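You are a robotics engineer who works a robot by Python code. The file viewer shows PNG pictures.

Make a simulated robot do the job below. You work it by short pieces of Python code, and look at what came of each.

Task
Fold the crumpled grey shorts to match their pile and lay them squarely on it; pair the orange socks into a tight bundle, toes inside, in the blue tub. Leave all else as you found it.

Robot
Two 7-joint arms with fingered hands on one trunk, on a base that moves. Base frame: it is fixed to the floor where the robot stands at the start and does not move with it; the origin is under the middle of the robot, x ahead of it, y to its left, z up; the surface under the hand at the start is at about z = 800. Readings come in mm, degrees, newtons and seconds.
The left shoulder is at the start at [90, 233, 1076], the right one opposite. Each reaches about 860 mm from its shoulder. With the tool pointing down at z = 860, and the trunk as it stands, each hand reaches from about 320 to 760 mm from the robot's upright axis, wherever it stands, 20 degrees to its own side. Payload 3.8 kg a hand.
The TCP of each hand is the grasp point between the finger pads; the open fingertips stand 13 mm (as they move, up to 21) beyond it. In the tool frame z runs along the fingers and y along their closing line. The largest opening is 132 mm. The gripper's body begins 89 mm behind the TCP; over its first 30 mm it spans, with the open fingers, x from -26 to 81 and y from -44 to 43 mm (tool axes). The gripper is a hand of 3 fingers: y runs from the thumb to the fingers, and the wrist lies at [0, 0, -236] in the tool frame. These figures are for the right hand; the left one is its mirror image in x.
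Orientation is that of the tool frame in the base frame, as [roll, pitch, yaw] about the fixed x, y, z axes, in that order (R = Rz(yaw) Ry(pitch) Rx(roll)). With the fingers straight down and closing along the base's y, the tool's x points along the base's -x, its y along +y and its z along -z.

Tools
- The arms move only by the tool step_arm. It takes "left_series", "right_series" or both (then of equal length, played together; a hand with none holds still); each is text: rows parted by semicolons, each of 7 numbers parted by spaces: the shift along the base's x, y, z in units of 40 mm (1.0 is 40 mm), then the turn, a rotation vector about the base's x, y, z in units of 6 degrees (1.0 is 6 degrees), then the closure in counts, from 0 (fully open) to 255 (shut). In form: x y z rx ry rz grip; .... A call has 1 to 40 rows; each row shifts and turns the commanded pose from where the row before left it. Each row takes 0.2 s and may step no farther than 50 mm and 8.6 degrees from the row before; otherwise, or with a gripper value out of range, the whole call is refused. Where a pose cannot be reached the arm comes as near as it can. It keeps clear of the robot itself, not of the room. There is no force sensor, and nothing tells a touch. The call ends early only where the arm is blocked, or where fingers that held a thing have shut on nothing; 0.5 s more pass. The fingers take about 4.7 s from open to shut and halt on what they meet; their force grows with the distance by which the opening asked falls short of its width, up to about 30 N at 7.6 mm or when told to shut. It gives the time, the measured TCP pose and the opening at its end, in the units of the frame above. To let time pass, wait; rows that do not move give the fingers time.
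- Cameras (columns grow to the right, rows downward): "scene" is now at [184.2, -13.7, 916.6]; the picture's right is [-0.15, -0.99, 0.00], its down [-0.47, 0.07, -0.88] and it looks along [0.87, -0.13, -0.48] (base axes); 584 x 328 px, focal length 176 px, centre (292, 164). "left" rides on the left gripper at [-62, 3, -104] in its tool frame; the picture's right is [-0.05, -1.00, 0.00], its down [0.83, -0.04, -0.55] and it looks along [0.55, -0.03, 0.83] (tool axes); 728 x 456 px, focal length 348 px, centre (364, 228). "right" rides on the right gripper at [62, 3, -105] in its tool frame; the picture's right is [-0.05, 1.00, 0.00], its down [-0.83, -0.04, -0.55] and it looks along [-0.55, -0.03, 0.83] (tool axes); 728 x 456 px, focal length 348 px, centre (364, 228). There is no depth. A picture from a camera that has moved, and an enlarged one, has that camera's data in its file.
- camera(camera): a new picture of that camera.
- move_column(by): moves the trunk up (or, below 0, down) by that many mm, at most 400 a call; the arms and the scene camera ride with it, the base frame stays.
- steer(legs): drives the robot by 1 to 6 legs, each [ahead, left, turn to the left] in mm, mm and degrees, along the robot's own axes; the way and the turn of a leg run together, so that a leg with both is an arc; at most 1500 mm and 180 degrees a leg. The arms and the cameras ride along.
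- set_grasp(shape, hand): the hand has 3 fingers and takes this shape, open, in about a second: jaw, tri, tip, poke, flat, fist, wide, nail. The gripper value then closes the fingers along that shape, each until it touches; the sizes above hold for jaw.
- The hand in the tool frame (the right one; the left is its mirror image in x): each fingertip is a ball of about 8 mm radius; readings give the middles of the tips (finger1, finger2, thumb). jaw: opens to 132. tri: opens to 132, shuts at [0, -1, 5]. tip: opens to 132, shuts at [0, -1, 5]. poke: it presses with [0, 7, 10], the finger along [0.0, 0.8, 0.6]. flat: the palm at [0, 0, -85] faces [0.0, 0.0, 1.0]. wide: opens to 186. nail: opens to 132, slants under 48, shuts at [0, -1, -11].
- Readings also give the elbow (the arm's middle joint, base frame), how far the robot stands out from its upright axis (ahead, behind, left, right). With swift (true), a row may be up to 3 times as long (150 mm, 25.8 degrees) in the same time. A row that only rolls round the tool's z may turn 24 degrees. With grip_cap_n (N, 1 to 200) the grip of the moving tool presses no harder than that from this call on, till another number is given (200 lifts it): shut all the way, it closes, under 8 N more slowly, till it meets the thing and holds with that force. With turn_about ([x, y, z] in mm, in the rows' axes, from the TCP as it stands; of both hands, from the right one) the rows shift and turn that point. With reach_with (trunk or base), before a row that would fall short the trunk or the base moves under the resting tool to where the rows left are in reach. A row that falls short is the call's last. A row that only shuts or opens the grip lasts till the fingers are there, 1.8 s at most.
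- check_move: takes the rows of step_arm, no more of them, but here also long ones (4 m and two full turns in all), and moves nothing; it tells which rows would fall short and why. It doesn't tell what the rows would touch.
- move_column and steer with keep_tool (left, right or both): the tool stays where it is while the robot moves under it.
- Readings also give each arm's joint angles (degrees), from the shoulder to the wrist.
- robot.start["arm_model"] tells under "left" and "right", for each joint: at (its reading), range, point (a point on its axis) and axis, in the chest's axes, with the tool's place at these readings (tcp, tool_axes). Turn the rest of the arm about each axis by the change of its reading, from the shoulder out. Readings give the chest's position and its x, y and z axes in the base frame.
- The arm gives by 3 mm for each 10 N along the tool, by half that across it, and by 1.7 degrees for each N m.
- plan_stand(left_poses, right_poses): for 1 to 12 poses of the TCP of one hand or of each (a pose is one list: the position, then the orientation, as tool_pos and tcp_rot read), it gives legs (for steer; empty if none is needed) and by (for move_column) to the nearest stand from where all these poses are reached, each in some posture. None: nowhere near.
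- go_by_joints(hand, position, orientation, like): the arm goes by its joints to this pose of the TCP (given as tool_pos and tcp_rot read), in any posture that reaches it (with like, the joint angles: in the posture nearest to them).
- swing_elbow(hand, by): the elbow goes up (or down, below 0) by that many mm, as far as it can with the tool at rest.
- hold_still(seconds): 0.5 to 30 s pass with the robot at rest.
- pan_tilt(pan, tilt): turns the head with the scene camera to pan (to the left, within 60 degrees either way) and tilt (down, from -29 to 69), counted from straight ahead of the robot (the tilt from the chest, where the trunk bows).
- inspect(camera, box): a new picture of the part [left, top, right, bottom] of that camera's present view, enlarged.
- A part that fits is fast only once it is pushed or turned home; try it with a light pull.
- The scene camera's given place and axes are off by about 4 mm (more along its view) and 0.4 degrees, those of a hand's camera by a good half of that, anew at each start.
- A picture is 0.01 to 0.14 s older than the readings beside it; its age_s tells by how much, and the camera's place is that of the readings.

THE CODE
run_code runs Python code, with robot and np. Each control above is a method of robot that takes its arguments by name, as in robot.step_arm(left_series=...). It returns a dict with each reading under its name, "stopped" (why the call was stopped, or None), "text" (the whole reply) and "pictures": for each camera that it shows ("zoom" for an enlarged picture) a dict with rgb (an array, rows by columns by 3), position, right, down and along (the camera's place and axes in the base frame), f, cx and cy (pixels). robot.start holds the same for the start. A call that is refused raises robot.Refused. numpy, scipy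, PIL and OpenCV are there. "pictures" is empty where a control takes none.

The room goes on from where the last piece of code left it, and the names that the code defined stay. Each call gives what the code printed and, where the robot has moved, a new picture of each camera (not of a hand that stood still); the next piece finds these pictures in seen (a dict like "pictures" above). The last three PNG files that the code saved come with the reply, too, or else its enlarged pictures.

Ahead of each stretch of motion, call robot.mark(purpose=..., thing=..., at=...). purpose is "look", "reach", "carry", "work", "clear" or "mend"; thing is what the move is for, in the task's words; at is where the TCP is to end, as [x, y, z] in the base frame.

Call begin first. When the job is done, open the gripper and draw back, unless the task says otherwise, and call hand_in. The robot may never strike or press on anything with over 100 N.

Request:
begin()

```text
The code runs in /workdir/runs/start0.
time_s: 0.0
left_tool_pos: [513.0, 273.2, 1009.2]
left_tcp_rot: [-179.7, 0.2, -179.5]
left_gripper_width: 131.8
left_shape: jaw
left_fingertips: [[-11.5, 73.7, 5.2], [11.6, 73.4, 5.0], [0.6, -74.9, 3.7]]
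left_joint angles: [135.4, 81.3, -87.4, 96.6, -67.9, 97.2, -44.7]
left_elbow: [284.9, 461.8, 1194.9]
right_tool_pos: [345.8, -140.1, 997.7]
right_tcp_rot: [-179.8, -0.2, 179.8]
right_gripper_width: 131.8
right_shape: jaw
right_fingertips: [[12.2, 74.2, 4.5], [-12.0, 73.4, 5.2], [0.1, -74.5, 4.4]]
right_joint angles: [120.5, 69.7, -53.5, 129.7, 118.8, -102.6, 3.2]
right_elbow: [335.0, -428.0, 1157.1]
trunk travel left (down, up): [-363.0, 118.0]
robot x, y, heading: [2.3, -2.7, 0.0]
stands out: [600.0, 280.0, 540.0, 500.0]
chest position: [43.8, 0.0, 1062.5]
chest axes: [[0.8838, 0.0, -0.4678], [0.0, 1.0, 0.0], [0.4678, 0.0, 0.8838]]
head pan, tilt: [-8.5, 28.6]
at 0 s; pictures: scene, right, left
```

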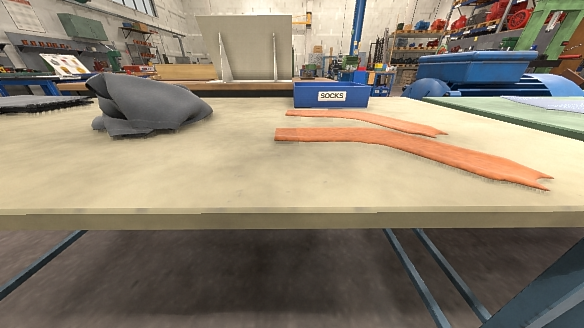

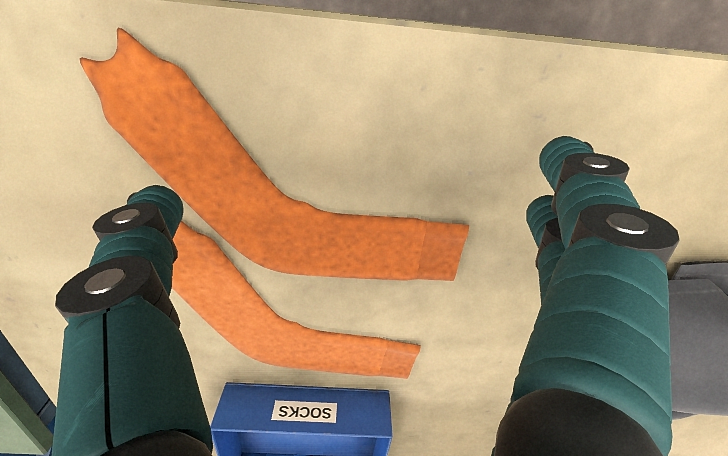

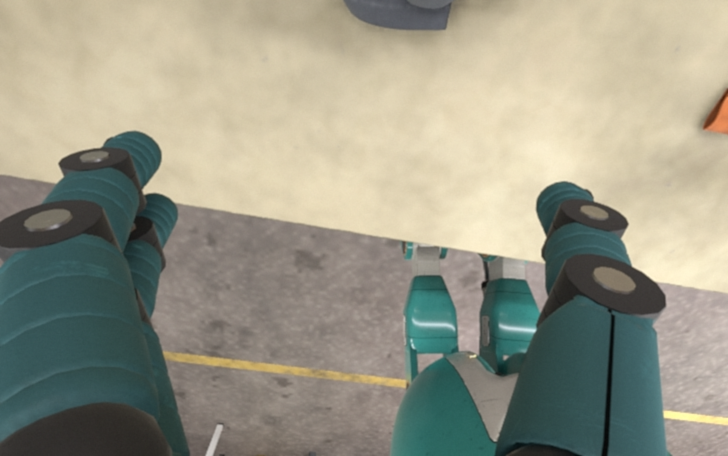

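```python
import json
s=robot.start
for k,v in s.items():
    if k not in('pictures','text'): print(k,v)
for k,p in s['pictures'].items():
    print(k,{a:(b if a!='rgb' else b.shape) for a,b in p.items()})
r=robot.inspect(camera='scene',box=[0,50,240,185])
r=robot.inspect(camera='scene',box=[260,60,584,242])
```

```text
stopped None
time_s 0.0
left_tool_pos [513.0, 273.2, 1009.2]
left_tcp_rot [-179.7, 0.2, -179.5]
left_gripper_width 131.8
left_shape jaw
left_fingertips [[-11.5, 73.7, 5.2], [11.6, 73.4, 5.0], [0.6, -74.9, 3.7]]
left_joint angles [135.4, 81.3, -87.4, 96.6, -67.9, 97.2, -44.7]
left_elbow [284.9, 461.8, 1194.9]
right_tool_pos [345.8, -140.1, 997.7]
right_tcp_rot [-179.8, -0.2, 179.8]
right_gripper_width 131.8
right_shape jaw
right_fingertips [[12.2, 74.2, 4.5], [-12.0, 73.4, 5.2], [0.1, -74.5, 4.4]]
right_joint angles [120.5, 69.7, -53.5, 129.7, 118.8, -102.6, 3.2]
right_elbow [335.0, -428.0, 1157.1]
trunk travel left (down, up) [-363.0, 118.0]
robot x, y, heading [2.3, -2.7, 0.0]
stands out [600.0, 280.0, 540.0, 500.0]
chest position [43.8, 0.0, 1062.5]
chest axes [[0.8838, 0.0, -0.4678], [0.0, 1.0, 0.0], [0.4678, 0.0, 0.8838]]
head pan, tilt [-8.5, 28.6]
arm_model {'left': {'at': [135.39, 81.32, -87.35, 96.59, -67.94, 97.19, -44.67], 'range': [[-66.0, 170.0], [-23.0, 147.0], [-147.0, 147.0], [2.0, 144.0], [-164.0, 164.0], [-115.0, 115.0], [-172.0, 172.0]], 'point': [[20.0, 173.9, 0.0], [34.3, 232.6, 33.4], [64.0, 306.9, 87.8], [150.8, 462.0, 229.9], [215.1, 415.9, 290.6], [328.3, 274.4, 380.8], [354.2, 274.1, 332.3]], 'axis': [[0.0, -0.9553, -0.2955], [-0.7119, -0.2075, 0.6709], [-0.3064, -0.7679, -0.5626], [0.7403, 0.1794, -0.6479], [-0.5593, 0.6991, -0.4455], [0.6238, 0.7089, 0.3292], [-0.4717, 0.0055, 0.8818]], 'slides': [False, False, False, False, False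, False, False], 'tcp': [439.8, 273.1, 172.4], 'tool_axes': [[-0.8818, -0.0083, -0.4716], [-0.0048, 1.0, -0.0088], [0.4717, -0.0055, -0.8818]]}, 'right': {'at': [120.52, 69.74, -53.47, 129.67, 118.83, -102.59, 3.21], 'range': [[-66.0, 170.0], [-23.0, 147.0], [-147.0, 147.0], [2.0, 144.0], [-164.0, 164.0], [-115.0, 115.0], [-172.0, 172.0]], 'point': [[20.0, -173.9, 0.0], [37.6, -233.8, 29.4], [88.2, -298.4, 80.6], [213.8, -427.8, 219.5], [216.7, -336.6, 259.7], [187.5, -139.2, 293.3], [213.0, -139.4, 244.6]], 'axis': [[0.0, -0.9553, 0.2955], [0.5078, -0.2546, -0.823], [0.5238, -0.6672, 0.5296], [-0.8151, -0.2121, 0.539], [-0.144, 0.9755, 0.1661], [0.8846, 0.0517, 0.4634], [0.4642, -0.0041, -0.8857]], 'slides': [False, False, False, False, False, False, False], 'tcp': [297.2, -140.2, 84.0], 'tool_axes': [[-0.8857, 0.0042, -0.4642], [0.0056, 1.0, -0.0017], [0.4642, -0.0041, -0.8857]]}}
scene {'position': array([184.2, -13.7, 916.6]), 'right': array([-0.1485, -0.9889,  0.    ]), 'down': array([-0.4736,  0.0711, -0.8779]), 'along': array([ 0.8681, -0.1303, -0.4789]), 'f': 175.9, 'cx': 292.0, 'cy': 164.0, 'age_s': 0.085, 'rgb': (328, 584, 3)}
right {'position': array([ 283.6, -135.3, 1102.6]), 'right': array([ 0.0547,  0.9985, -0.0064]), 'down': array([ 0.8331, -0.0421,  0.5516]), 'along': array([ 0.5505, -0.0355, -0.834 ]), 'f': 348.2, 'cx': 364.0, 'cy': 228.0, 'age_s': 0.082, 'rgb': (456, 728, 3)}
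left {'position': array([ 574.3,  277. , 1115. ]), 'right': array([ 0.0616, -0.9981,  0.0074]), 'down': array([-0.8322, -0.0473,  0.5524]), 'along': array([-0.551 , -0.0402, -0.8336]), 'f': 348.2, 'cx': 364.0, 'cy': 228.0, 'age_s': 0.068, 'rgb': (456, 728, 3)}
at 0 s; pictures: 002_zoom.png, 003_zoom.png
```

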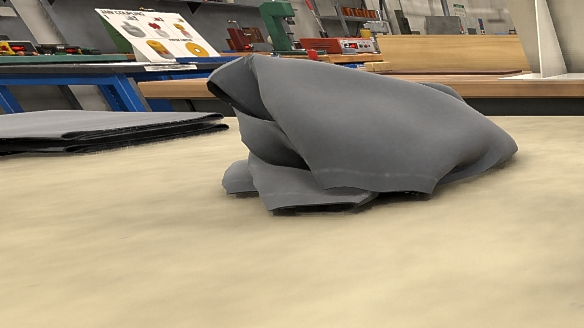

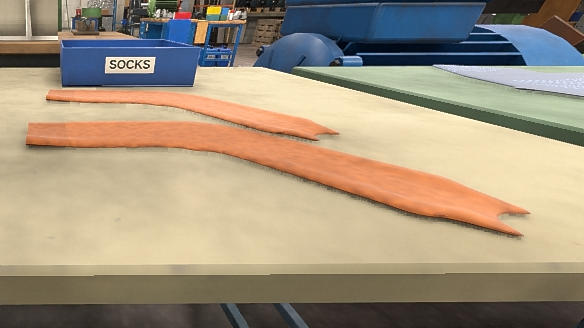

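```python
robot.mark(purpose='look',thing='pile of grey shorts',at=[513,273,1120])
r=robot.move_column(by=115)
print(r['text'])
r=robot.pan_tilt(pan=30,tilt=30)
print(r['text'])
for k,p in r['pictures'].items():
    print(k,{a:(b if a!='rgb' else b.shape) for a,b in p.items()})
```

```text
time_s: 2.0
left_tool_pos: [514.5, 273.3, 1121.5]
left_tcp_rot: [-179.6, -0.1, -179.6]
left_gripper_width: 131.8
left_shape: jaw
left_fingertips: [[-11.5, 73.7, 5.2], [11.6, 73.4, 5.0], [0.6, -74.9, 3.7]]
left_joint angles: [96.9, 64.3, -62.5, 80.0, -80.5, 106.1, -50.2]
left_elbow: [275.2, 432.1, 1270.0]
right_tool_pos: [347.5, -140.3, 1110.7]
right_tcp_rot: [-179.8, -0.4, 179.8]
right_gripper_width: 131.8
right_shape: jaw
right_fingertips: [[12.2, 74.2, 4.5], [-12.0, 73.4, 5.2], [0.1, -74.5, 4.4]]
right_joint angles: [91.7, 58.2, -47.8, 118.8, 108.8, -108.6, -5.1]
right_elbow: [293.0, -415.1, 1244.1]
trunk travel left (down, up): [-478.0, 3.0]
robot x, y, heading: [2.4, -2.7, 0.0]
stands out: [600.0, 280.0, 500.0, 490.0]
chest position: [-14.1, 0.0, 1181.4]
chest axes: [[0.9907, 0.0, -0.1359], [0.0, 1.0, -0.0001], [0.1359, 0.0001, 0.9907]]
head pan, tilt: [-8.5, 28.6]
time_s: 3.5
left_tool_pos: [513.1, 272.9, 1123.9]
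left_tcp_rot: [-179.6, 0.3, -179.6]
left_gripper_width: 131.8
left_shape: jaw
left_fingertips: [[-11.5, 73.7, 5.2], [11.6, 73.4, 5.0], [0.6, -74.9, 3.7]]
left_joint angles: [97.1, 64.4, -62.5, 80.3, -80.4, 106.1, -50.1]
left_elbow: [273.8, 432.8, 1271.0]
right_tool_pos: [345.9, -140.1, 1112.3]
right_tcp_rot: [-179.8, -0.3, 179.8]
right_gripper_width: 131.8
right_shape: jaw
right_fingertips: [[12.2, 74.2, 4.5], [-12.0, 73.4, 5.2], [0.1, -74.5, 4.4]]
right_joint angles: [91.9, 58.2, -47.8, 118.8, 109.0, -108.7, -5.0]
right_elbow: [293.0, -415.0, 1245.0]
trunk travel left (down, up): [-478.0, 3.0]
robot x, y, heading: [2.3, -2.7, 0.0]
stands out: [600.0, 280.0, 500.0, 490.0]
chest position: [-15.3, -0.2, 1181.5]
chest axes: [[0.9908, 0.0, -0.1351], [0.0, 1.0, 0.0], [0.1351, 0.0, 0.9908]]
head pan, tilt: [29.9, 29.9]
at 3 s; pictures: scene, right, left
```

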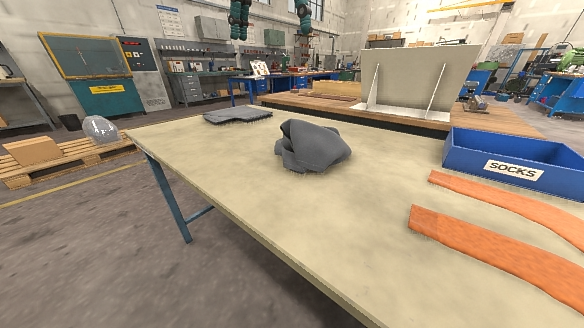

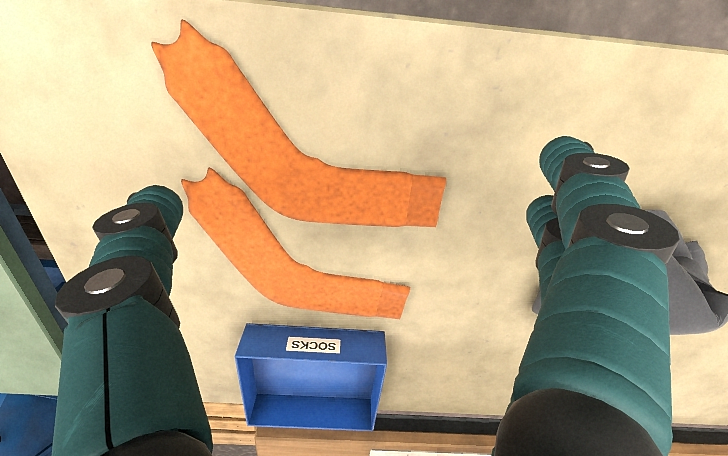

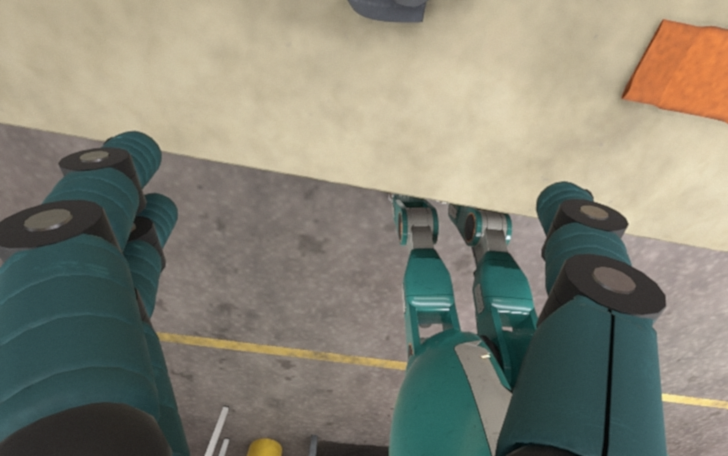

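```python
from PIL import Image, ImageDraw
import cv2
from scipy.spatial.transform import Rotation as Rot
def cam(p): return {a:(b if a!='rgb' else b.shape) for a,b in p.items()}
def ray(p,u,v):
    d=np.array(p['along'])+np.array(p['right'])*(u-p['cx'])/p['f']+np.array(p['down'])*(v-p['cy'])/p['f']
    return d/np.linalg.norm(d)
def hit(p,u,v,z=800):
    d=ray(p,u,v);o=np.array(p['position']);return o+d*(z-o[2])/d[2]
def proj(p,X):
    X=np.asarray(X,float)-np.array(p['position'])
    a=X@np.array(p['along'])
    return np.stack([p['cx']+p['f']*(X@np.array(p['right']))/a,p['cy']+p['f']*(X@np.array(p['down']))/a],-1),a
def tri(*obs):
    A=np.zeros((3,3));b=np.zeros(3)
    for p,u,v in obs:
        d=ray(p,u,v);M=np.eye(3)-np.outer(d,d);A+=M;b+=M@np.array(p['position'])
    X=np.linalg.solve(A,b)
    res=[np.linalg.norm(np.cross(X-np.array(p['position']),ray(p,u,v))) for p,u,v in obs]
    return X.round(1),np.round(res,1)
def ortho(p,x0,x1,y0,y1,z=800,s=1.0,name=None,grid=50):
    # up = +x, left = +y
    H=int((x1-x0)*s);W=int((y1-y0)*s)
    xs=x1-np.arange(H)/s;ys=y1-np.arange(W)/s
    X=np.stack(list(np.meshgrid(xs,ys,indexing='ij'))+[np.full((H,W),z)],-1)
    uv,a=proj(p,X);uv[a<1]=-100
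    im=cv2.remap(np.ascontiguousarray(p['rgb']).astype(np.uint8),uv[...,0].astype(np.float32),uv[...,1].astype(np.float32),cv2.INTER_CUBIC)
    I=Image.fromarray(im);d=ImageDraw.Draw(I,'RGBA')
    if grid:
        for x in range(int(np.ceil(x0/grid)*grid),int(x1),grid):
            d.line([(0,(x1-x)*s),(W,(x1-x)*s)],fill=(0,0,255,60));d.text((2,(x1-x)*s),str(x),fill=(255,0,0,255))
        for y in range(int(np.ceil(y0/grid)*grid),int(y1),grid):
            d.line([((y1-y)*s,0),((y1-y)*s,H)],fill=(0,0,255,60));d.text(((y1-y)*s+1,2),str(y),fill=(255,0,0,255))
    if name:I.save(name)
    return I
V0=robot.start['pictures'];V1=dict(seen)
for k in V1: print(cam(V1[k]))
z1=robot.inspect(camera='scene',box=[190,90,288,145])['pictures']['zoom']
z2=robot.inspect(camera='scene',box=[255,110,375,180])['pictures']['zoom']
print(cam(z1))
print(tri((V0['right'],469,225),(V1['right'],446,178)))
print(tri((V0['right'],454,280),(V1['right'],437,227)))
print(tri((V0['right'],119,28),(V1['right'],184,19)))
print(tri((V0['right'],420,345),(V1['right'],410,286)))
print(tri((V0['scene'],275,140),(V1['right'],446,178),(V1['scene'],408,228),(V1['left'],623,97)))
Image.fromarray(z1['rgb']).resize((1168,656),Image.LANCZOS).save('a.png')
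Image.fromarray(z2['rgb']).resize((1168,656),Image.LANCZOS).save('b.png')
ortho(V1['scene'],200,1300,-400,1400,s=0.7,name='c.png',grid=100)
```

```text
{'position': array([ 187.5,   45.7, 1064.1]), 'right': array([ 0.4989, -0.8667,  0.    ]), 'down': array([-0.4321, -0.2487, -0.8668]), 'along': array([ 0.7512,  0.4325, -0.4986]), 'f': 175.9, 'cx': 292.0, 'cy': 164.0, 'age_s': 0.078, 'rgb': (328, 584, 3)}
{'position': array([ 283.7, -135.4, 1217. ]), 'right': array([ 0.0542,  0.9986, -0.0054]), 'down': array([ 0.8336, -0.0423,  0.5507]), 'along': array([ 0.5497, -0.0344, -0.8347]), 'f': 348.2, 'cx': 364.0, 'cy': 228.0, 'age_s': 0.076, 'rgb': (456, 728, 3)}
{'position': array([ 574.3,  276.9, 1229.6]), 'right': array([ 0.0605, -0.9981,  0.0094]), 'down': array([-0.8325, -0.0453,  0.5523]), 'along': array([-0.5507, -0.0412, -0.8337]), 'f': 348.2, 'cx': 364.0, 'cy': 228.0, 'age_s': 0.095, 'rgb': (456, 728, 3)}
{'position': array([ 187.5,   45.7, 1064.1]), 'right': array([ 0.4989, -0.8667,  0.    ]), 'down': array([-0.4321, -0.2487, -0.8668]), 'along': array([ 0.7512,  0.4325, -0.4986]), 'f': 1048.0, 'cx': 607.8, 'cy': 441.1, 'age_s': 0.078, 'rgb': (328, 584, 3)}
(array([484.2, -40.9, 801.9]), array([0.8, 0.8]))
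(array([565.7, -46.9, 794.3]), array([0.1, 0.1]))
(array([ 291.9, -323.8,  800.1]), array([0.5, 0.5]))
(array([671.6, -84.5, 802.3]), array([0.5, 0.5]))
(array([491.4, -34.5, 798.4]), array([6.6, 7.3, 5.1, 7.3]))
at 3 s; pictures: a.png, b.png, c.png
```

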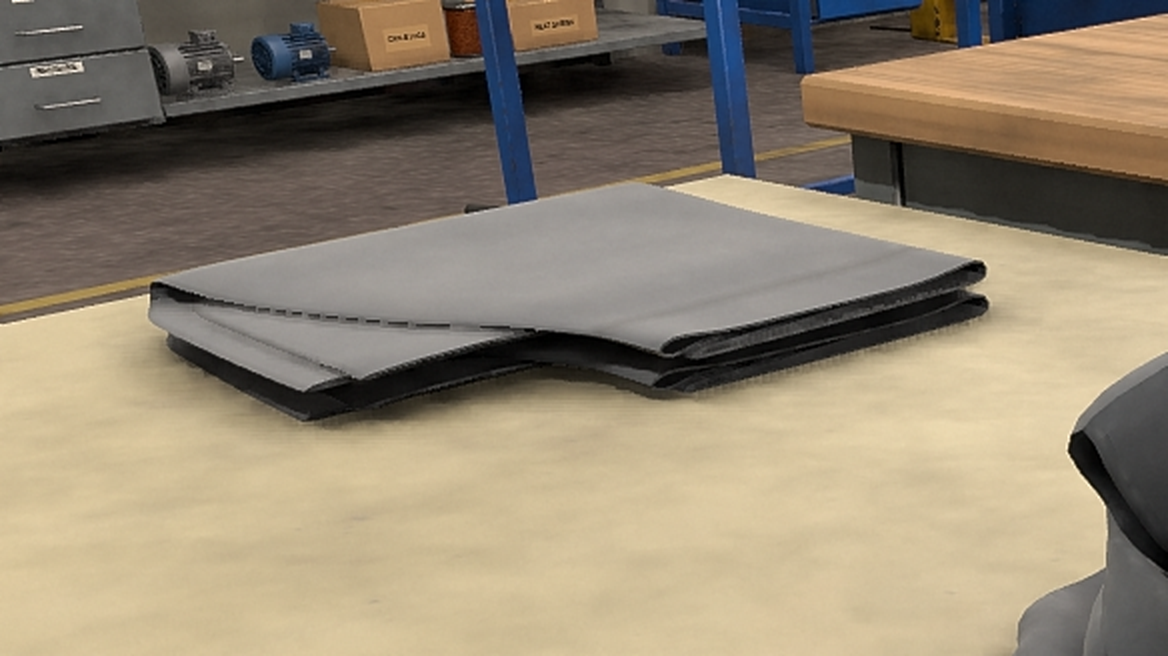

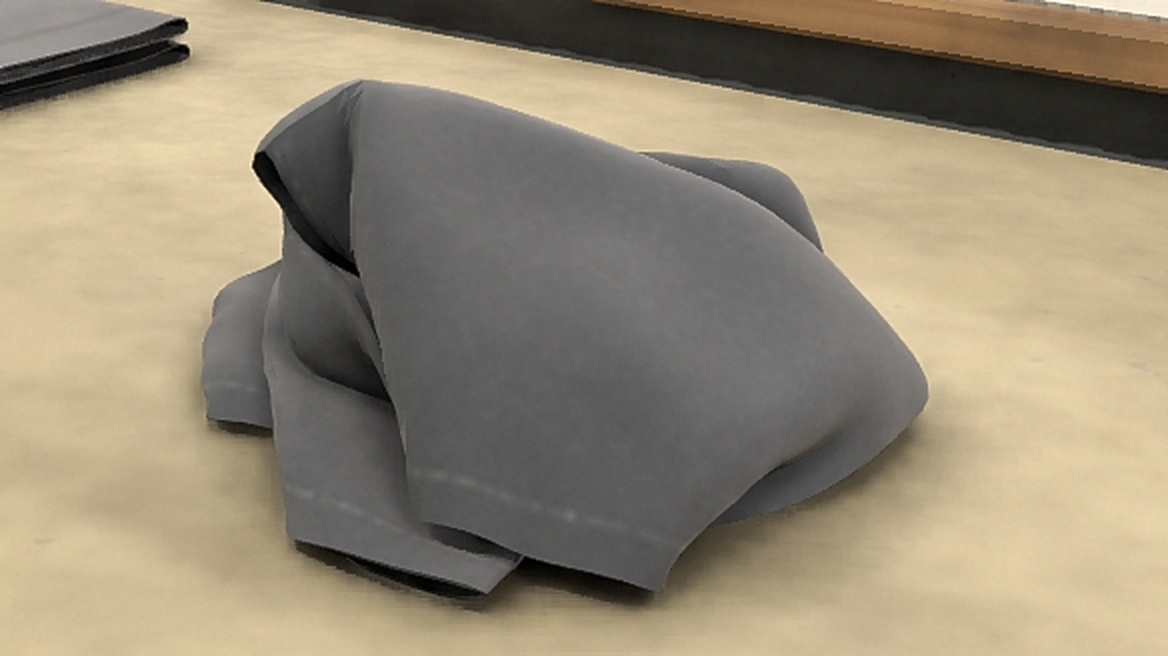

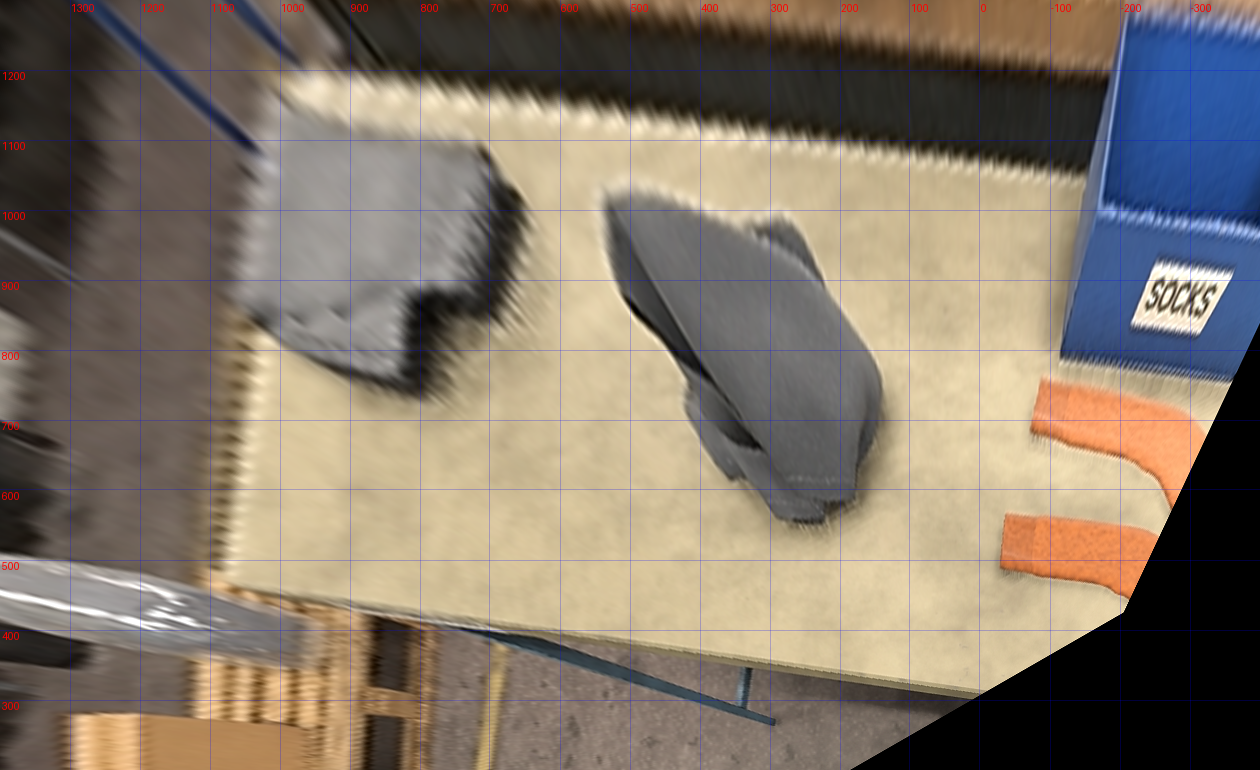

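```python
for nm,(u,v) in dict(FL=(640,183),FR=(985,262),NR=(665,352),NL=(152,283),W1=(305,392),W2=(150,318),X=(535,331)).items():
    print(nm,hit(z1,u/2,v/2,830).round(),hit(z1,u/2,v/2,820).round())
for nm,(u,v) in dict(W1=(305,420),W2=(167,347),NR=(680,392),FR=(988,312),TC=(725,175)).items():
    print('bottom',nm,hit(z1,u/2,v/2,802).round())
print('edge',hit(V1['right'],250,2),hit(V1['right'],720,50),hit(V1['left'],0,124),hit(V1['left'],727,248),hit(V0['right'],200,2),hit(V0['right'],720,59))
ortho(z1,650,1150,550,1050,z=828,s=1.8,name='a.png')
ortho(V1['right'],200,1100,-600,400,z=800,s=1.0,name='b.png')
for x in (700,800,900,1000):
    print(x,robot.plan_stand(left_poses=[[x,200,830,180,0,180]],right_poses=[[x,-200,830,180,0,180]]))
```

```text
FL [1035.  888.  830.] [1071.  924.  820.]
FR [984. 627. 830.] [1018.  652.  820.]
NR [799. 652. 830.] [825. 678. 820.]
NL [768. 926. 830.] [792. 964. 820.]
W1 [690. 732. 830.] [712. 761. 820.]
W2 [729. 875. 830.] [752. 911. 820.]
X [795. 720. 830.] [821. 749. 820.]
bottom W1 [724. 782. 802.]
bottom W2 [766. 924. 802.]
bottom NR [830. 677. 802.]
bottom FR [1000.  638.  802.]
bottom TC [1180.  960.  802.]
edge [ 280.5139253  -252.36407152  800.        ] [350.23382213 239.3900357  800.        ] [418.68989017 709.58125677 800.        ] [ 283.92620669 -311.13279129  800.        ] [ 279.53086707 -257.06810677  800.        ] [338.77516782 139.32340134 800.        ]
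700 {'stopped': None, 'text': 'legs: [[150.0, 0.0, 0.0]]\nby: -100.0', 'legs': [[150.0, 0.0, 0.0]], 'by': -100.0, 'pictures': {}}
800 {'stopped': None, 'text': 'legs: [[225.0, 0.0, 0.0]]\nby: -100.0', 'legs': [[225.0, 0.0, 0.0]], 'by': -100.0, 'pictures': {}}
900 {'stopped': None, 'text': 'legs: [[225.0, 0.0, 0.0]]\nby: -100.0', 'legs': [[225.0, 0.0, 0.0]], 'by': -100.0, 'pictures': {}}
1000 {'stopped': None, 'text': 'legs: None\nby: None', 'legs': None, 'by': None, 'pictures': {}}
at 3 s; pictures: scene, a.png, b.png
```

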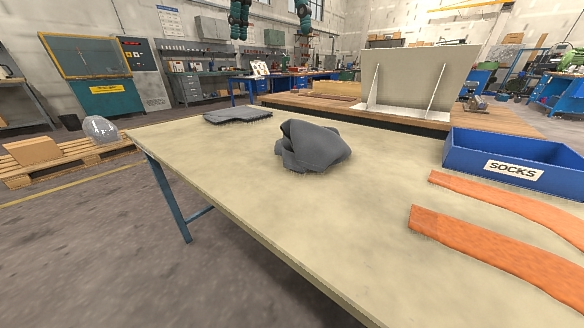

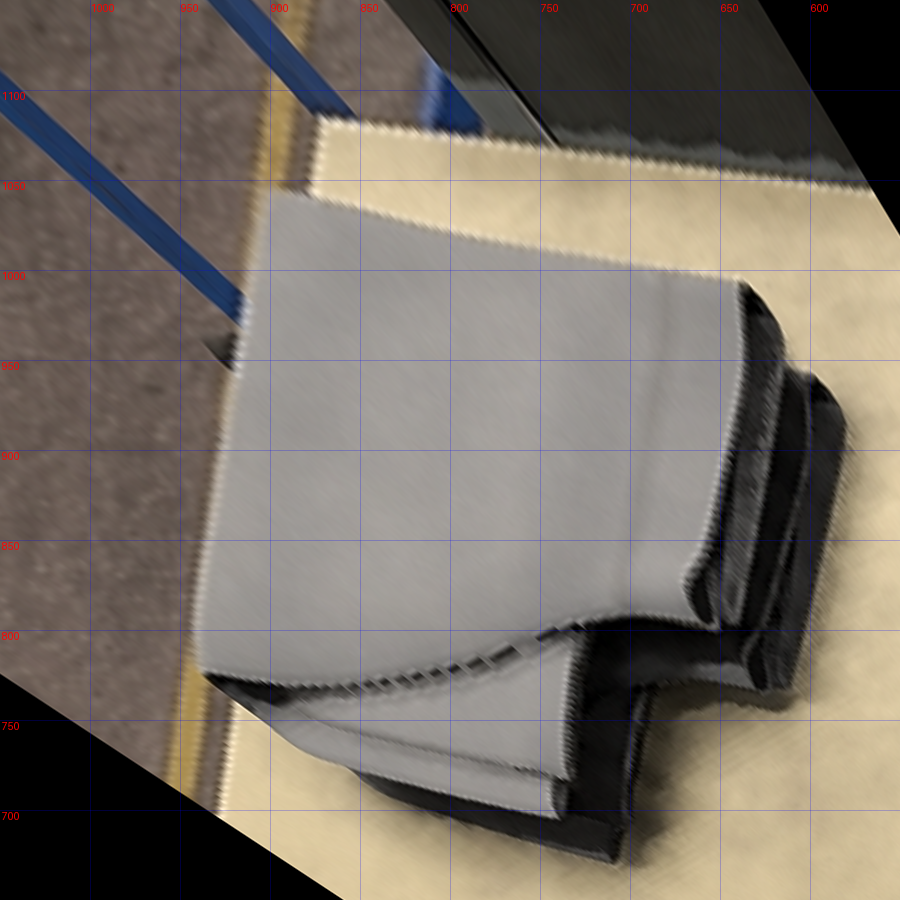

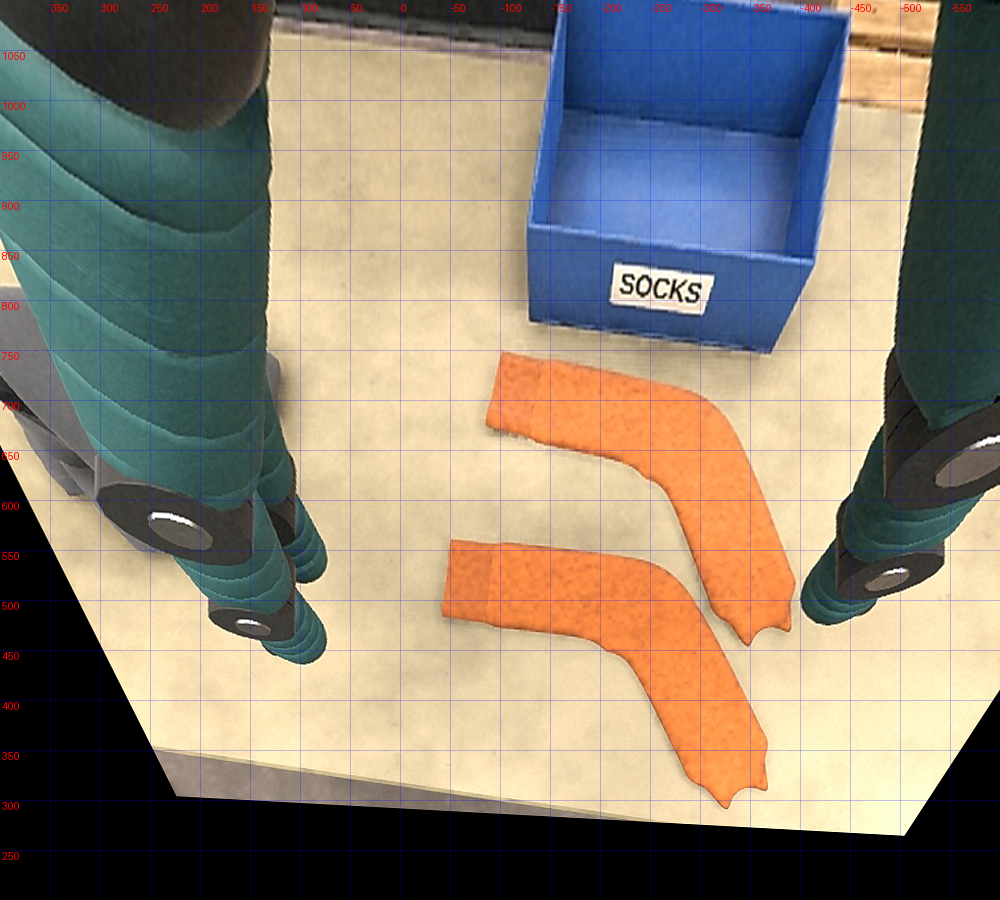

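```python
robot.mark(purpose='reach',thing='grey shorts',at=[390,200,1112])
r=robot.steer(legs=[[38,395,-8.1]])
print(r['text'])
V2=r['pictures']
for k in V2: print(cam(V2[k]))
```

```text
time_s: 7.8
left_tool_pos: [612.4, 585.4, 1124.1]
left_tcp_rot: [-179.6, 0.3, 172.0]
left_gripper_width: 131.8
left_shape: jaw
left_fingertips: [[-11.5, 73.7, 5.2], [11.6, 73.4, 5.0], [0.6, -74.9, 3.7]]
left_joint angles: [97.1, 64.4, -62.4, 80.3, -80.4, 106.1, -50.0]
left_elbow: [399.1, 778.0, 1271.0]
right_tool_pos: [386.3, 201.3, 1112.7]
right_tcp_rot: [-179.8, -0.2, 171.3]
right_gripper_width: 131.8
right_shape: jaw
right_fingertips: [[12.2, 74.2, 4.5], [-12.0, 73.4, 5.2], [0.1, -74.5, 4.4]]
right_joint angles: [91.9, 58.2, -47.8, 118.8, 109.0, -108.7, -5.0]
right_elbow: [294.1, -63.1, 1245.0]
trunk travel left (down, up): [-479.0, 3.0]
robot x, y, heading: [63.5, 390.1, -8.4]
stands out: [600.0, 280.0, 500.0, 490.0]
chest position: [49.7, 393.0, 1181.4]
chest axes: [[0.9801, -0.1455, -0.1351], [0.1468, 0.9892, -0.0002], [0.1337, -0.0196, 0.9908]]
head pan, tilt: [29.9, 29.9]
at 8 s; pictures: scene, right, left
```

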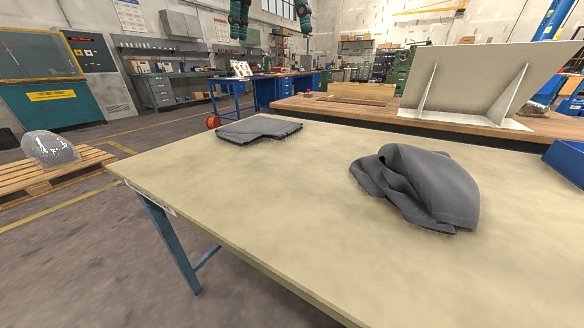

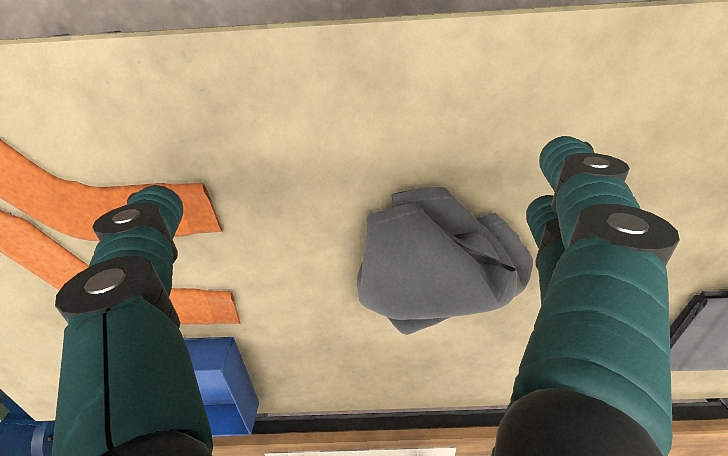

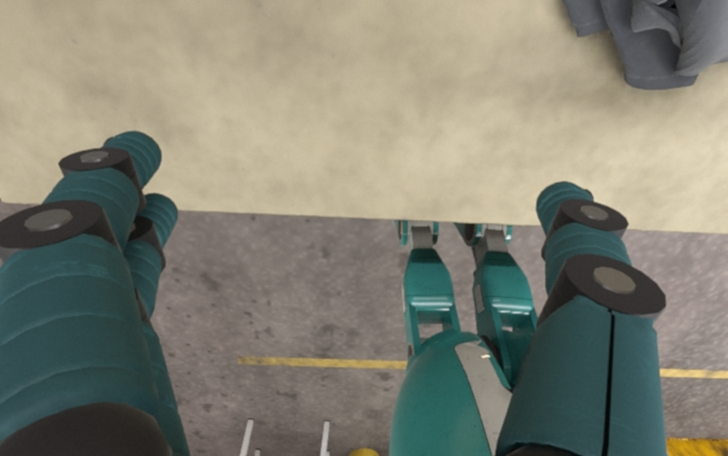

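```python
V2=dict(seen)
def zoom(c,box,name=None,sc=1.6,rot=False,gamma=1.0):
    p=robot.inspect(camera=c,box=box)['pictures']['zoom']
    a=p['rgb'].astype(np.uint8)
    if gamma!=1: a=(255*(a/255.)**gamma).astype(np.uint8)
    I=Image.fromarray(a);I=I.resize((int(I.width*sc),int(I.height*sc)),Image.LANCZOS)
    if rot:I=I.rotate(180)
    if name:I.save(name)
    return p
z3=zoom('scene',[335,135,505,240],'a.png',2,gamma=0.8)
z4=zoom('right',[330,175,590,340],'b.png',1.6,gamma=0.8)
z5=zoom('scene',[208,102,310,160],'c.png',2,gamma=0.7)
print(z3['rgb'].shape,z4['rgb'].shape,z5['rgb'].shape)
```

```text
(328, 584, 3) (456, 728, 3) (328, 584, 3)
at 8 s; pictures: a.png, b.png, c.png
```

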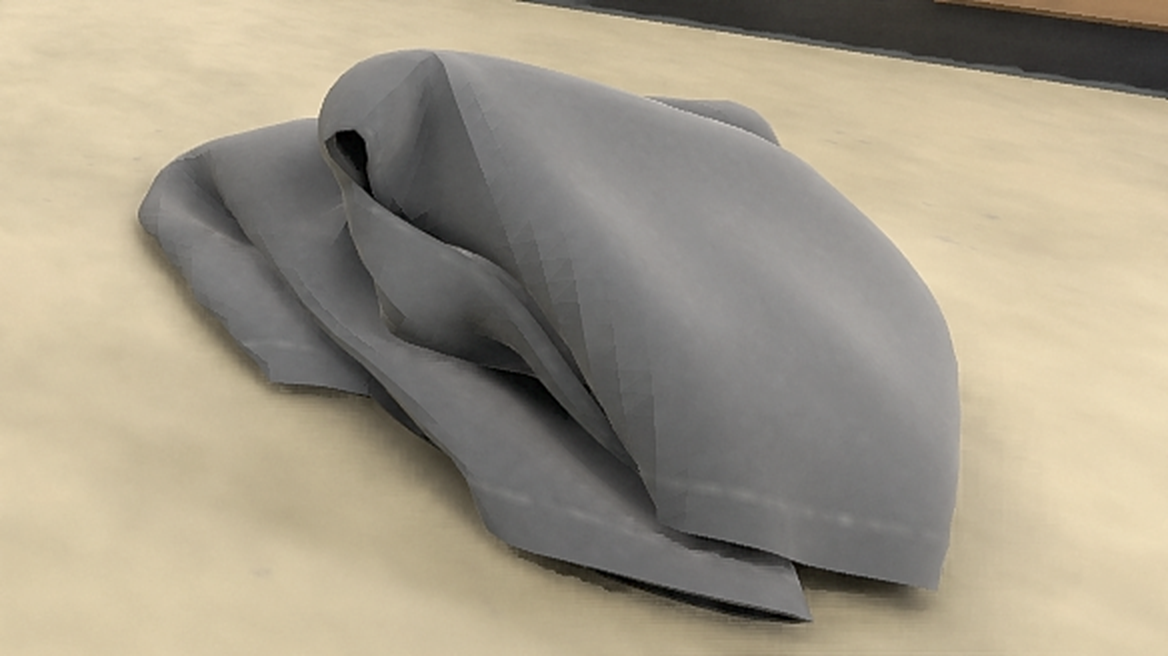

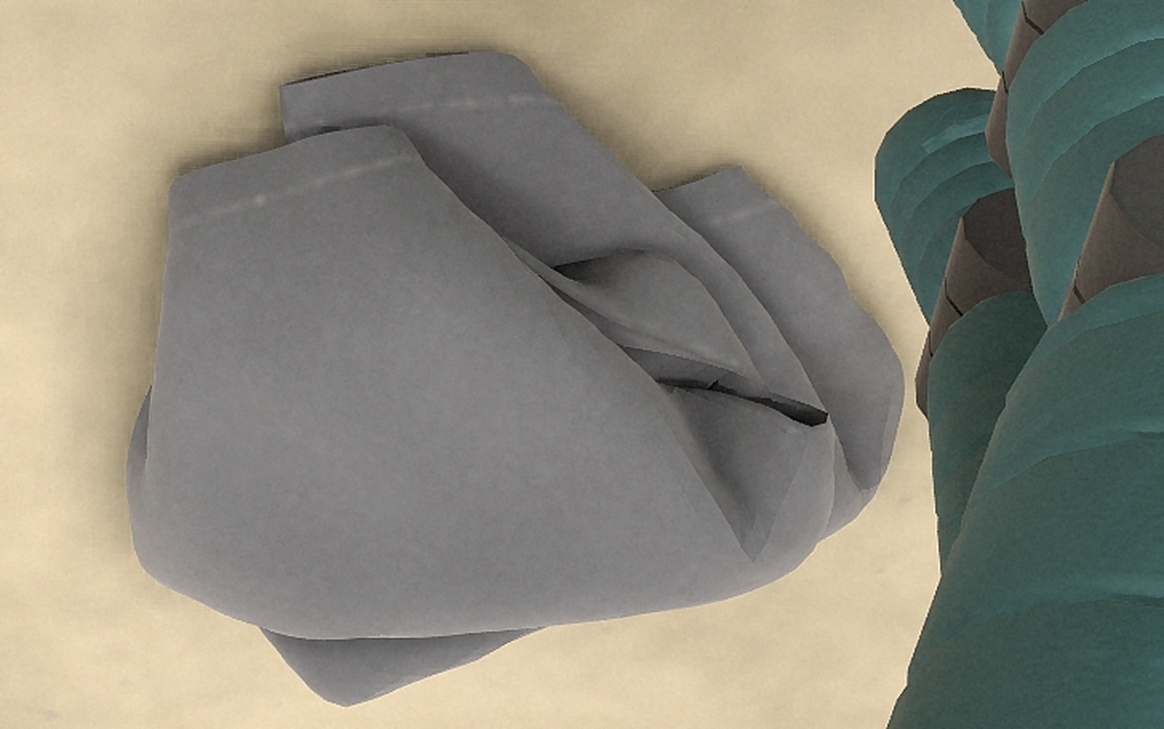

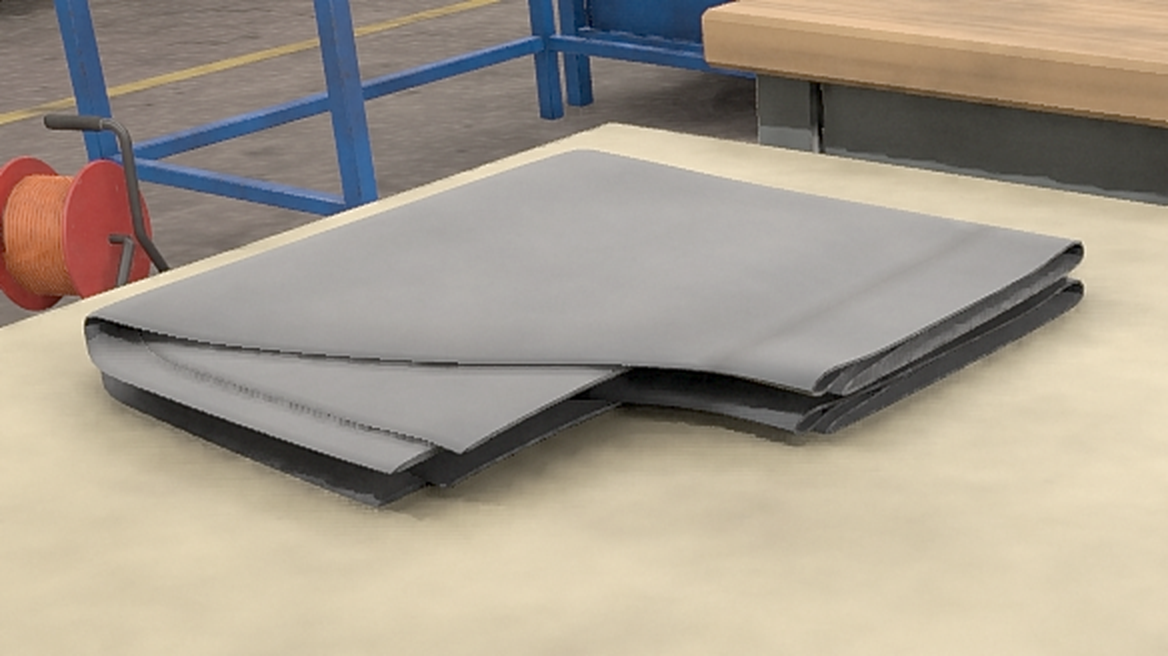

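```python
def enh(p,name,lo=None,hi=None,sc=1.6):
    a=p['rgb'].astype(float).mean(2)
    a=cv2.GaussianBlur(a,(0,0),1.0)
    b=a-0.75*cv2.GaussianBlur(a,(0,0),25)
    m=(p['rgb'][...,0].astype(int)-p['rgb'][...,2])<15
    l,h=np.percentile(b[m],[3,97])
    I=Image.fromarray((np.clip((b-l)/(h-l),0,1)*255).astype(np.uint8));I=I.resize((int(I.width*sc),int(I.height*sc)),Image.LANCZOS);I.save(name)
enh(z5,'a.png',sc=2);enh(z4,'b.png');
z6=zoom('left',[540,0,728,118],'c.png',1.6,gamma=0.8)
```

```text
at 8 s; pictures: a.png, b.png, c.png
```

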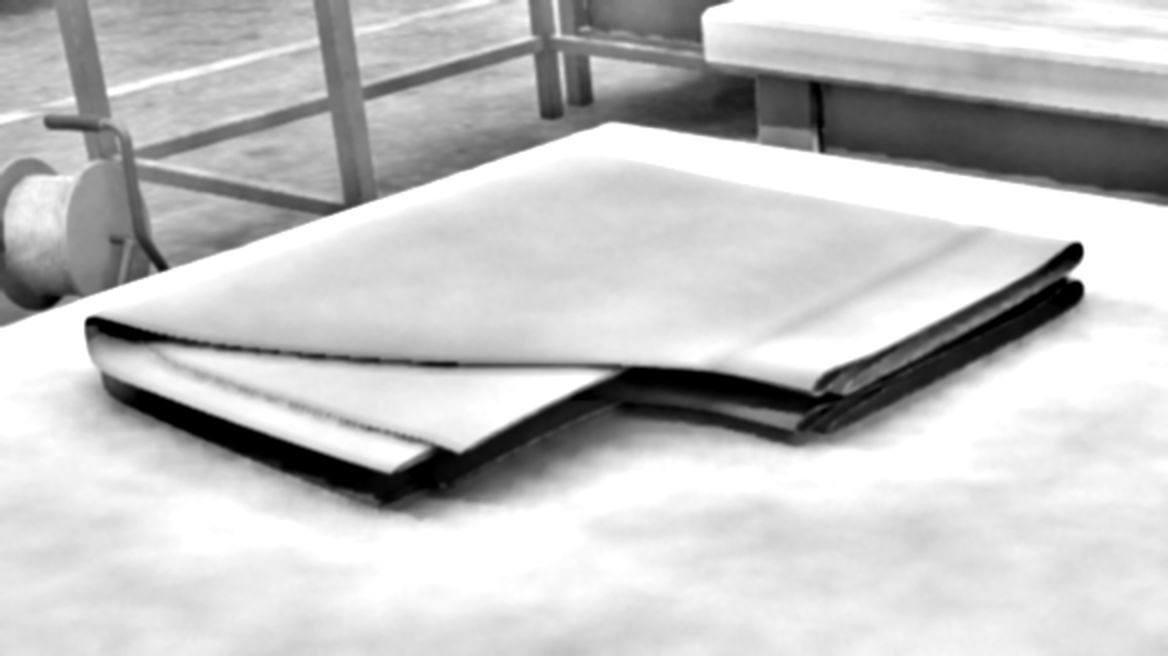

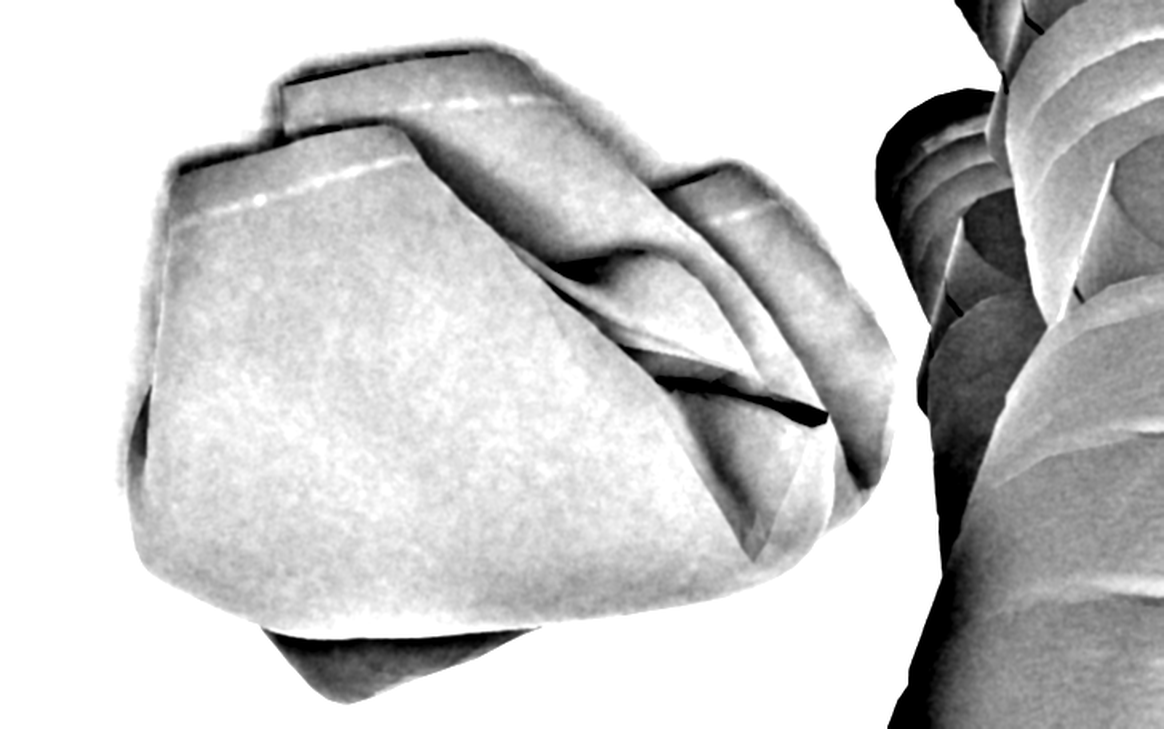

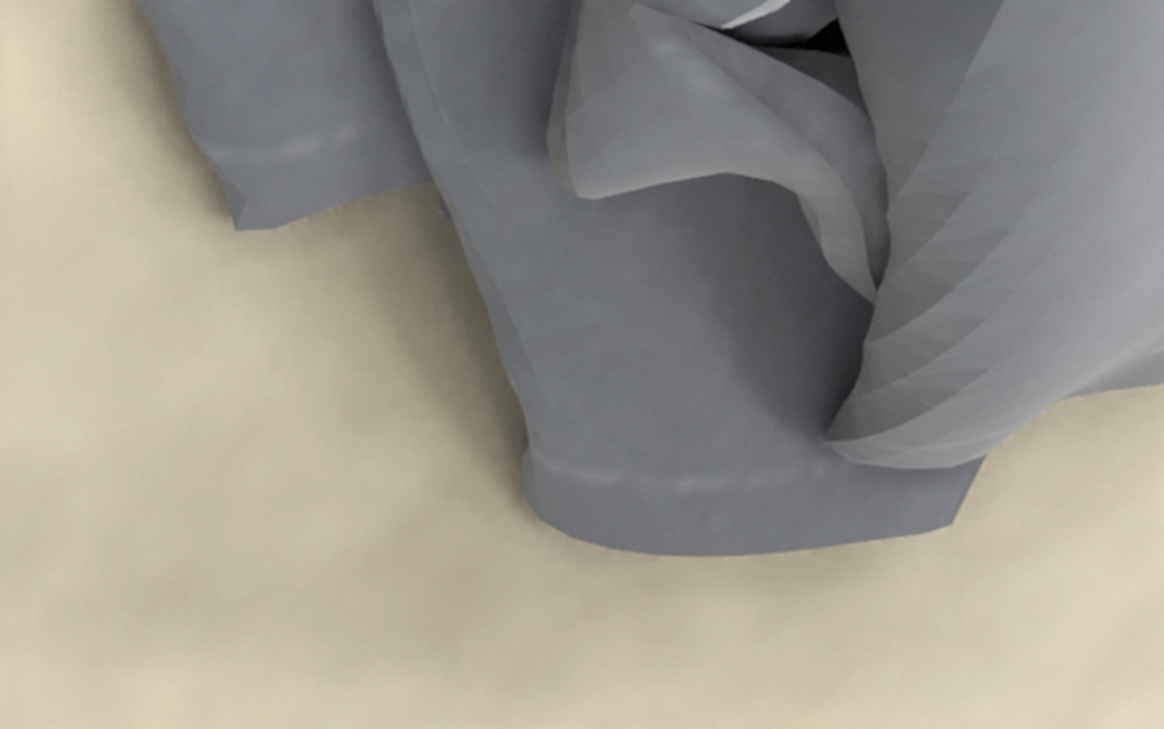

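```python
def o(p,u,v,s): return (p,u/s,v/s)
P={}
P['Al']=tri(o(z3,660,525,2),o(z4,400,128,1.6),o(z6,828,441,1.6))
P['Ar']=tri(o(z3,938,587,2),o(z4,172,183,1.6))
P['Br']=tri(o(z3,810,620,2),o(z4,281,86,1.6),o(z6,952,523,1.6))
P['Bl']=tri(o(z3,490,538,2),o(z4,515,55,1.6),o(z6,530,505,1.6))
P['C']=tri(o(z3,272,382,2),o(z4,741,166,1.6),o(z6,237,229,1.6))
P['peak']=tri(o(z3,435,52,2),o(z4,752,558,1.6))
P['far']=tri(o(z3,735,102,2),o(z4,345,706,1.6))
P['hole']=tri(o(z3,335,135,2),o(z4,826,418,1.6))
for k,v in P.items():print(k,v)
e=[hit(V2['right'],5,43),hit(V2['right'],640,5),hit(V2['left'],5,203),hit(V2['left'],720,232)]
print(np.round(e))
# pile
for nm,a,b in [('FL',(640,183),(585,150)),('FR',(985,262),(1080,243)),('NR',(665,352),(815,391)),('NL',(152,283),(88,319)),('W1',(305,392),(390,472)),('W3',(357,380),(460,453)),('W1b',(305,420),(380,505))]:
    print(nm,tri(o(z1,*a,2),o(z5,*b,2)))
```

```text
Al (array([572.7, 241. , 807.6]), array([7.2, 5.4, 5.8]))
Ar (array([584.8, 168.5, 795.7]), array([5.5, 5.5]))
Br (array([554.5, 207.2, 801.6]), array([7.2, 5.5, 6. ]))
Bl (array([563. , 281.6, 793.2]), array([9.5, 6.9, 5.8]))
C (array([615.2, 348.7, 795. ]), array([7.6, 5.8, 4.5]))
peak (array([675. , 320.7, 904.9]), array([7.2, 7.2]))
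far (array([759.8, 195.7, 869.2]), array([7.4, 7.4]))
hole (array([649.2, 348.7, 879.3]), array([6.6, 6.6]))
[[ 288. -171.  800.]
 [ 387.  484.  800.]
 [ 478. 1097.  800.]
 [ 332.   66.  800.]]
FL (array([1056.8,  909.2,  824.7]), array([0.7, 0.7]))
FR (array([1024.2,  656.2,  818.6]), array([0.3, 0.3]))
NR (array([837.1, 689.3, 816. ]), array([0.6, 0.6]))
NL (array([790. , 959.3, 822.1]), array([1.1, 1.1]))
W1 (array([733.7, 790.1, 811. ]), array([1.2, 1.2]))
W3 (array([744.7, 770.6, 816.2]), array([1.2, 1.2]))
W1b (array([737.1, 798.8, 796.9]), array([1., 1.]))
at 8 s; pictures: none, as the robot has not moved
```

```python
from scipy.spatial.transform import Slerp
TH=np.radians(-8.1);U=np.array([np.cos(TH),np.sin(TH),0]);V=np.array([-np.sin(TH),np.cos(TH),0]);O=np.array([316.,0,0])
def T(u,v,z): return O+U*u+V*v+np.array([0,0,z])
def toT(X):
    X=np.asarray(X,float);d=X-O;return np.array([d@U,d@V,X[2]])
def RD(phi,lean_u=0,lean_v=0):
    # phi: yaw in the table frame; lean_u: fingertips point toward +u; lean_v: toward +v
    return Rot.from_rotvec(np.radians(lean_v)*U)*Rot.from_rotvec(-np.radians(lean_u)*V)*Rot.from_euler('xyz',[180,0,phi+np.degrees(TH)],degrees=True)
cmd={};last={}
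def sync(r,hands=('left','right'),grip=None):
    for h in hands:
        g=cmd[h][2] if h in cmd else 0
        cmd[h]=[np.array(r[h+'_tool_pos'],float),Rot.from_euler('xyz',r[h+'_tcp_rot'],degrees=True),g]
    last.update(r)
sync(r)
def show(r):
    print('t',r['time_s'],'stopped',r['stopped'],'base',r['robot x, y, heading'],'chest',r['chest position'])
    for h in('left','right'):
        p=np.array(r[h+'_tool_pos']);R=Rot.from_euler('xyz',r[h+'_tcp_rot'],degrees=True)
        print(h,'T',toT(p).round(1),'err',(p-cmd[h][0]).round(1),round(np.degrees((R*cmd[h][1].inv()).magnitude()),1),'w',r[h+'_gripper_width'],'tips',r[h+'_fingertips'],'q',r[h+'_joint angles'])
def build(keys,step=40,rstep=7.5):
    # keys: list of dict(left=(p,R,g), right=(p,R,g), n=rows); None keeps a value
    hands=[h for h in('left','right') if any(h in k for k in keys)]
    cur={h:list(cmd[h]) for h in hands};rows={h:[] for h in hands}
    for k in keys:
        tg={}
        for h in hands:
            t=list(k.get(h,(None,None,None)))
            tg[h]=[cur[h][i] if t[i] is None else t[i] for i in range(3)]
        n=k.get('n',1)
        for h in hands:
            n=max(n,int(np.ceil(np.linalg.norm(tg[h][0]-cur[h][0])/k.get('step',step)-1e-6)),int(np.ceil(np.degrees((tg[h][1]*cur[h][1].inv()).magnitude())/rstep-1e-6)))
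        for h in hands:
            dp=(tg[h][0]-cur[h][0])/n/40;dr=np.degrees((tg[h][1]*cur[h][1].inv()).as_rotvec())/n/6
            for i in range(n):
                g=cur[h][2]+(tg[h][2]-cur[h][2])*(i+1)/n if k.get('ramp') else tg[h][2]
                rows[h].append(' '.join('%.4f'%a for a in list(dp)+list(dr))+' %d'%round(g))
            cur[h]=tg[h]
    return rows,cur
def chk(keys,**kw):
    rows,cur=build(keys,**kw)
    r=robot.check_move(**{h+'_series':'; '.join(v) for h,v in rows.items()});print(len(list(rows.values())[0]),'rows:',r['text']);return r
def go(keys,step=40,rstep=7.5,quiet=False,**kw):
    rows,cur=build(keys,step,rstep)
    N=len(list(rows.values())[0])
    for a in range(0,N,40):
        r=robot.step_arm(**{h+'_series':'; '.join(v[a:a+40]) for h,v in rows.items()},**kw)
        if r['stopped']:break
    for h in cur: cmd[h]=cur[h]
    last.update(r)
    if not quiet or r['stopped']: show(r)
    if r['stopped']:
        print(r['text']);sync(r,tuple(cur))
    return r
def mark(pu,th,p): robot.mark(purpose=pu,thing=th,at=[float(round(a)) for a in p])
print({k:toT(v[0]).round() for k,v in P.items()})
print(toT(cmd['right'][0]),toT(cmd['left'][0]))
tgt=np.array([583,180,930.])
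chk([dict(right=(tgt,RD(90),110)),dict(right=(tgt-[0,0,115],None,None))])
mark('reach','grey shorts',tgt)
r=go([dict(right=(tgt,RD(90),110))])
```

```text
{'Al': array([220., 275., 808.]), 'Ar': array([242., 205., 796.]), 'Br': array([207., 239., 802.]), 'Bl': array([205., 314., 793.]), 'C': array([247., 387., 795.]), 'peak': array([310., 368., 905.]), 'far': array([412., 256., 869.]), 'hole': array([281., 392., 879.])}
[  41.23524515  209.1971189  1112.7       ] [ 210.95943097  621.32297437 1124.1       ]
15 rows: every row is in reach
right fingertips at the last pose, as now bent (base frame): [[658.0, 181.0, 810.0], [655.0, 157.0, 810.0], [509.0, 190.0, 811.0]]
t 10.6 stopped None base [63.6, 390.2, -8.4] chest [49.5, 392.9, 1181.7]
left T [ 211.   621.1 1124.3] err [ 0.  -0.2  0.2] 0.0 w 131.8 tips [[-11.5, 73.7, 5.2], [11.6, 73.4, 5.0], [0.6, -74.9, 3.7]] q [97.0, 64.4, -62.5, 80.2, -80.4, 106.1, -50.1]
right T [238.9 215.9 930.6] err [-0.1  0.1  0.6] 0.3 w 75.4 tips [[12.3, 46.1, 5.4], [-11.8, 45.3, 5.7], [-0.3, -47.3, 5.1]] q [86.4, 41.6, -70.5, 74.7, 87.5, -88.6, 50.1]
at 11 s; pictures: scene, right
```

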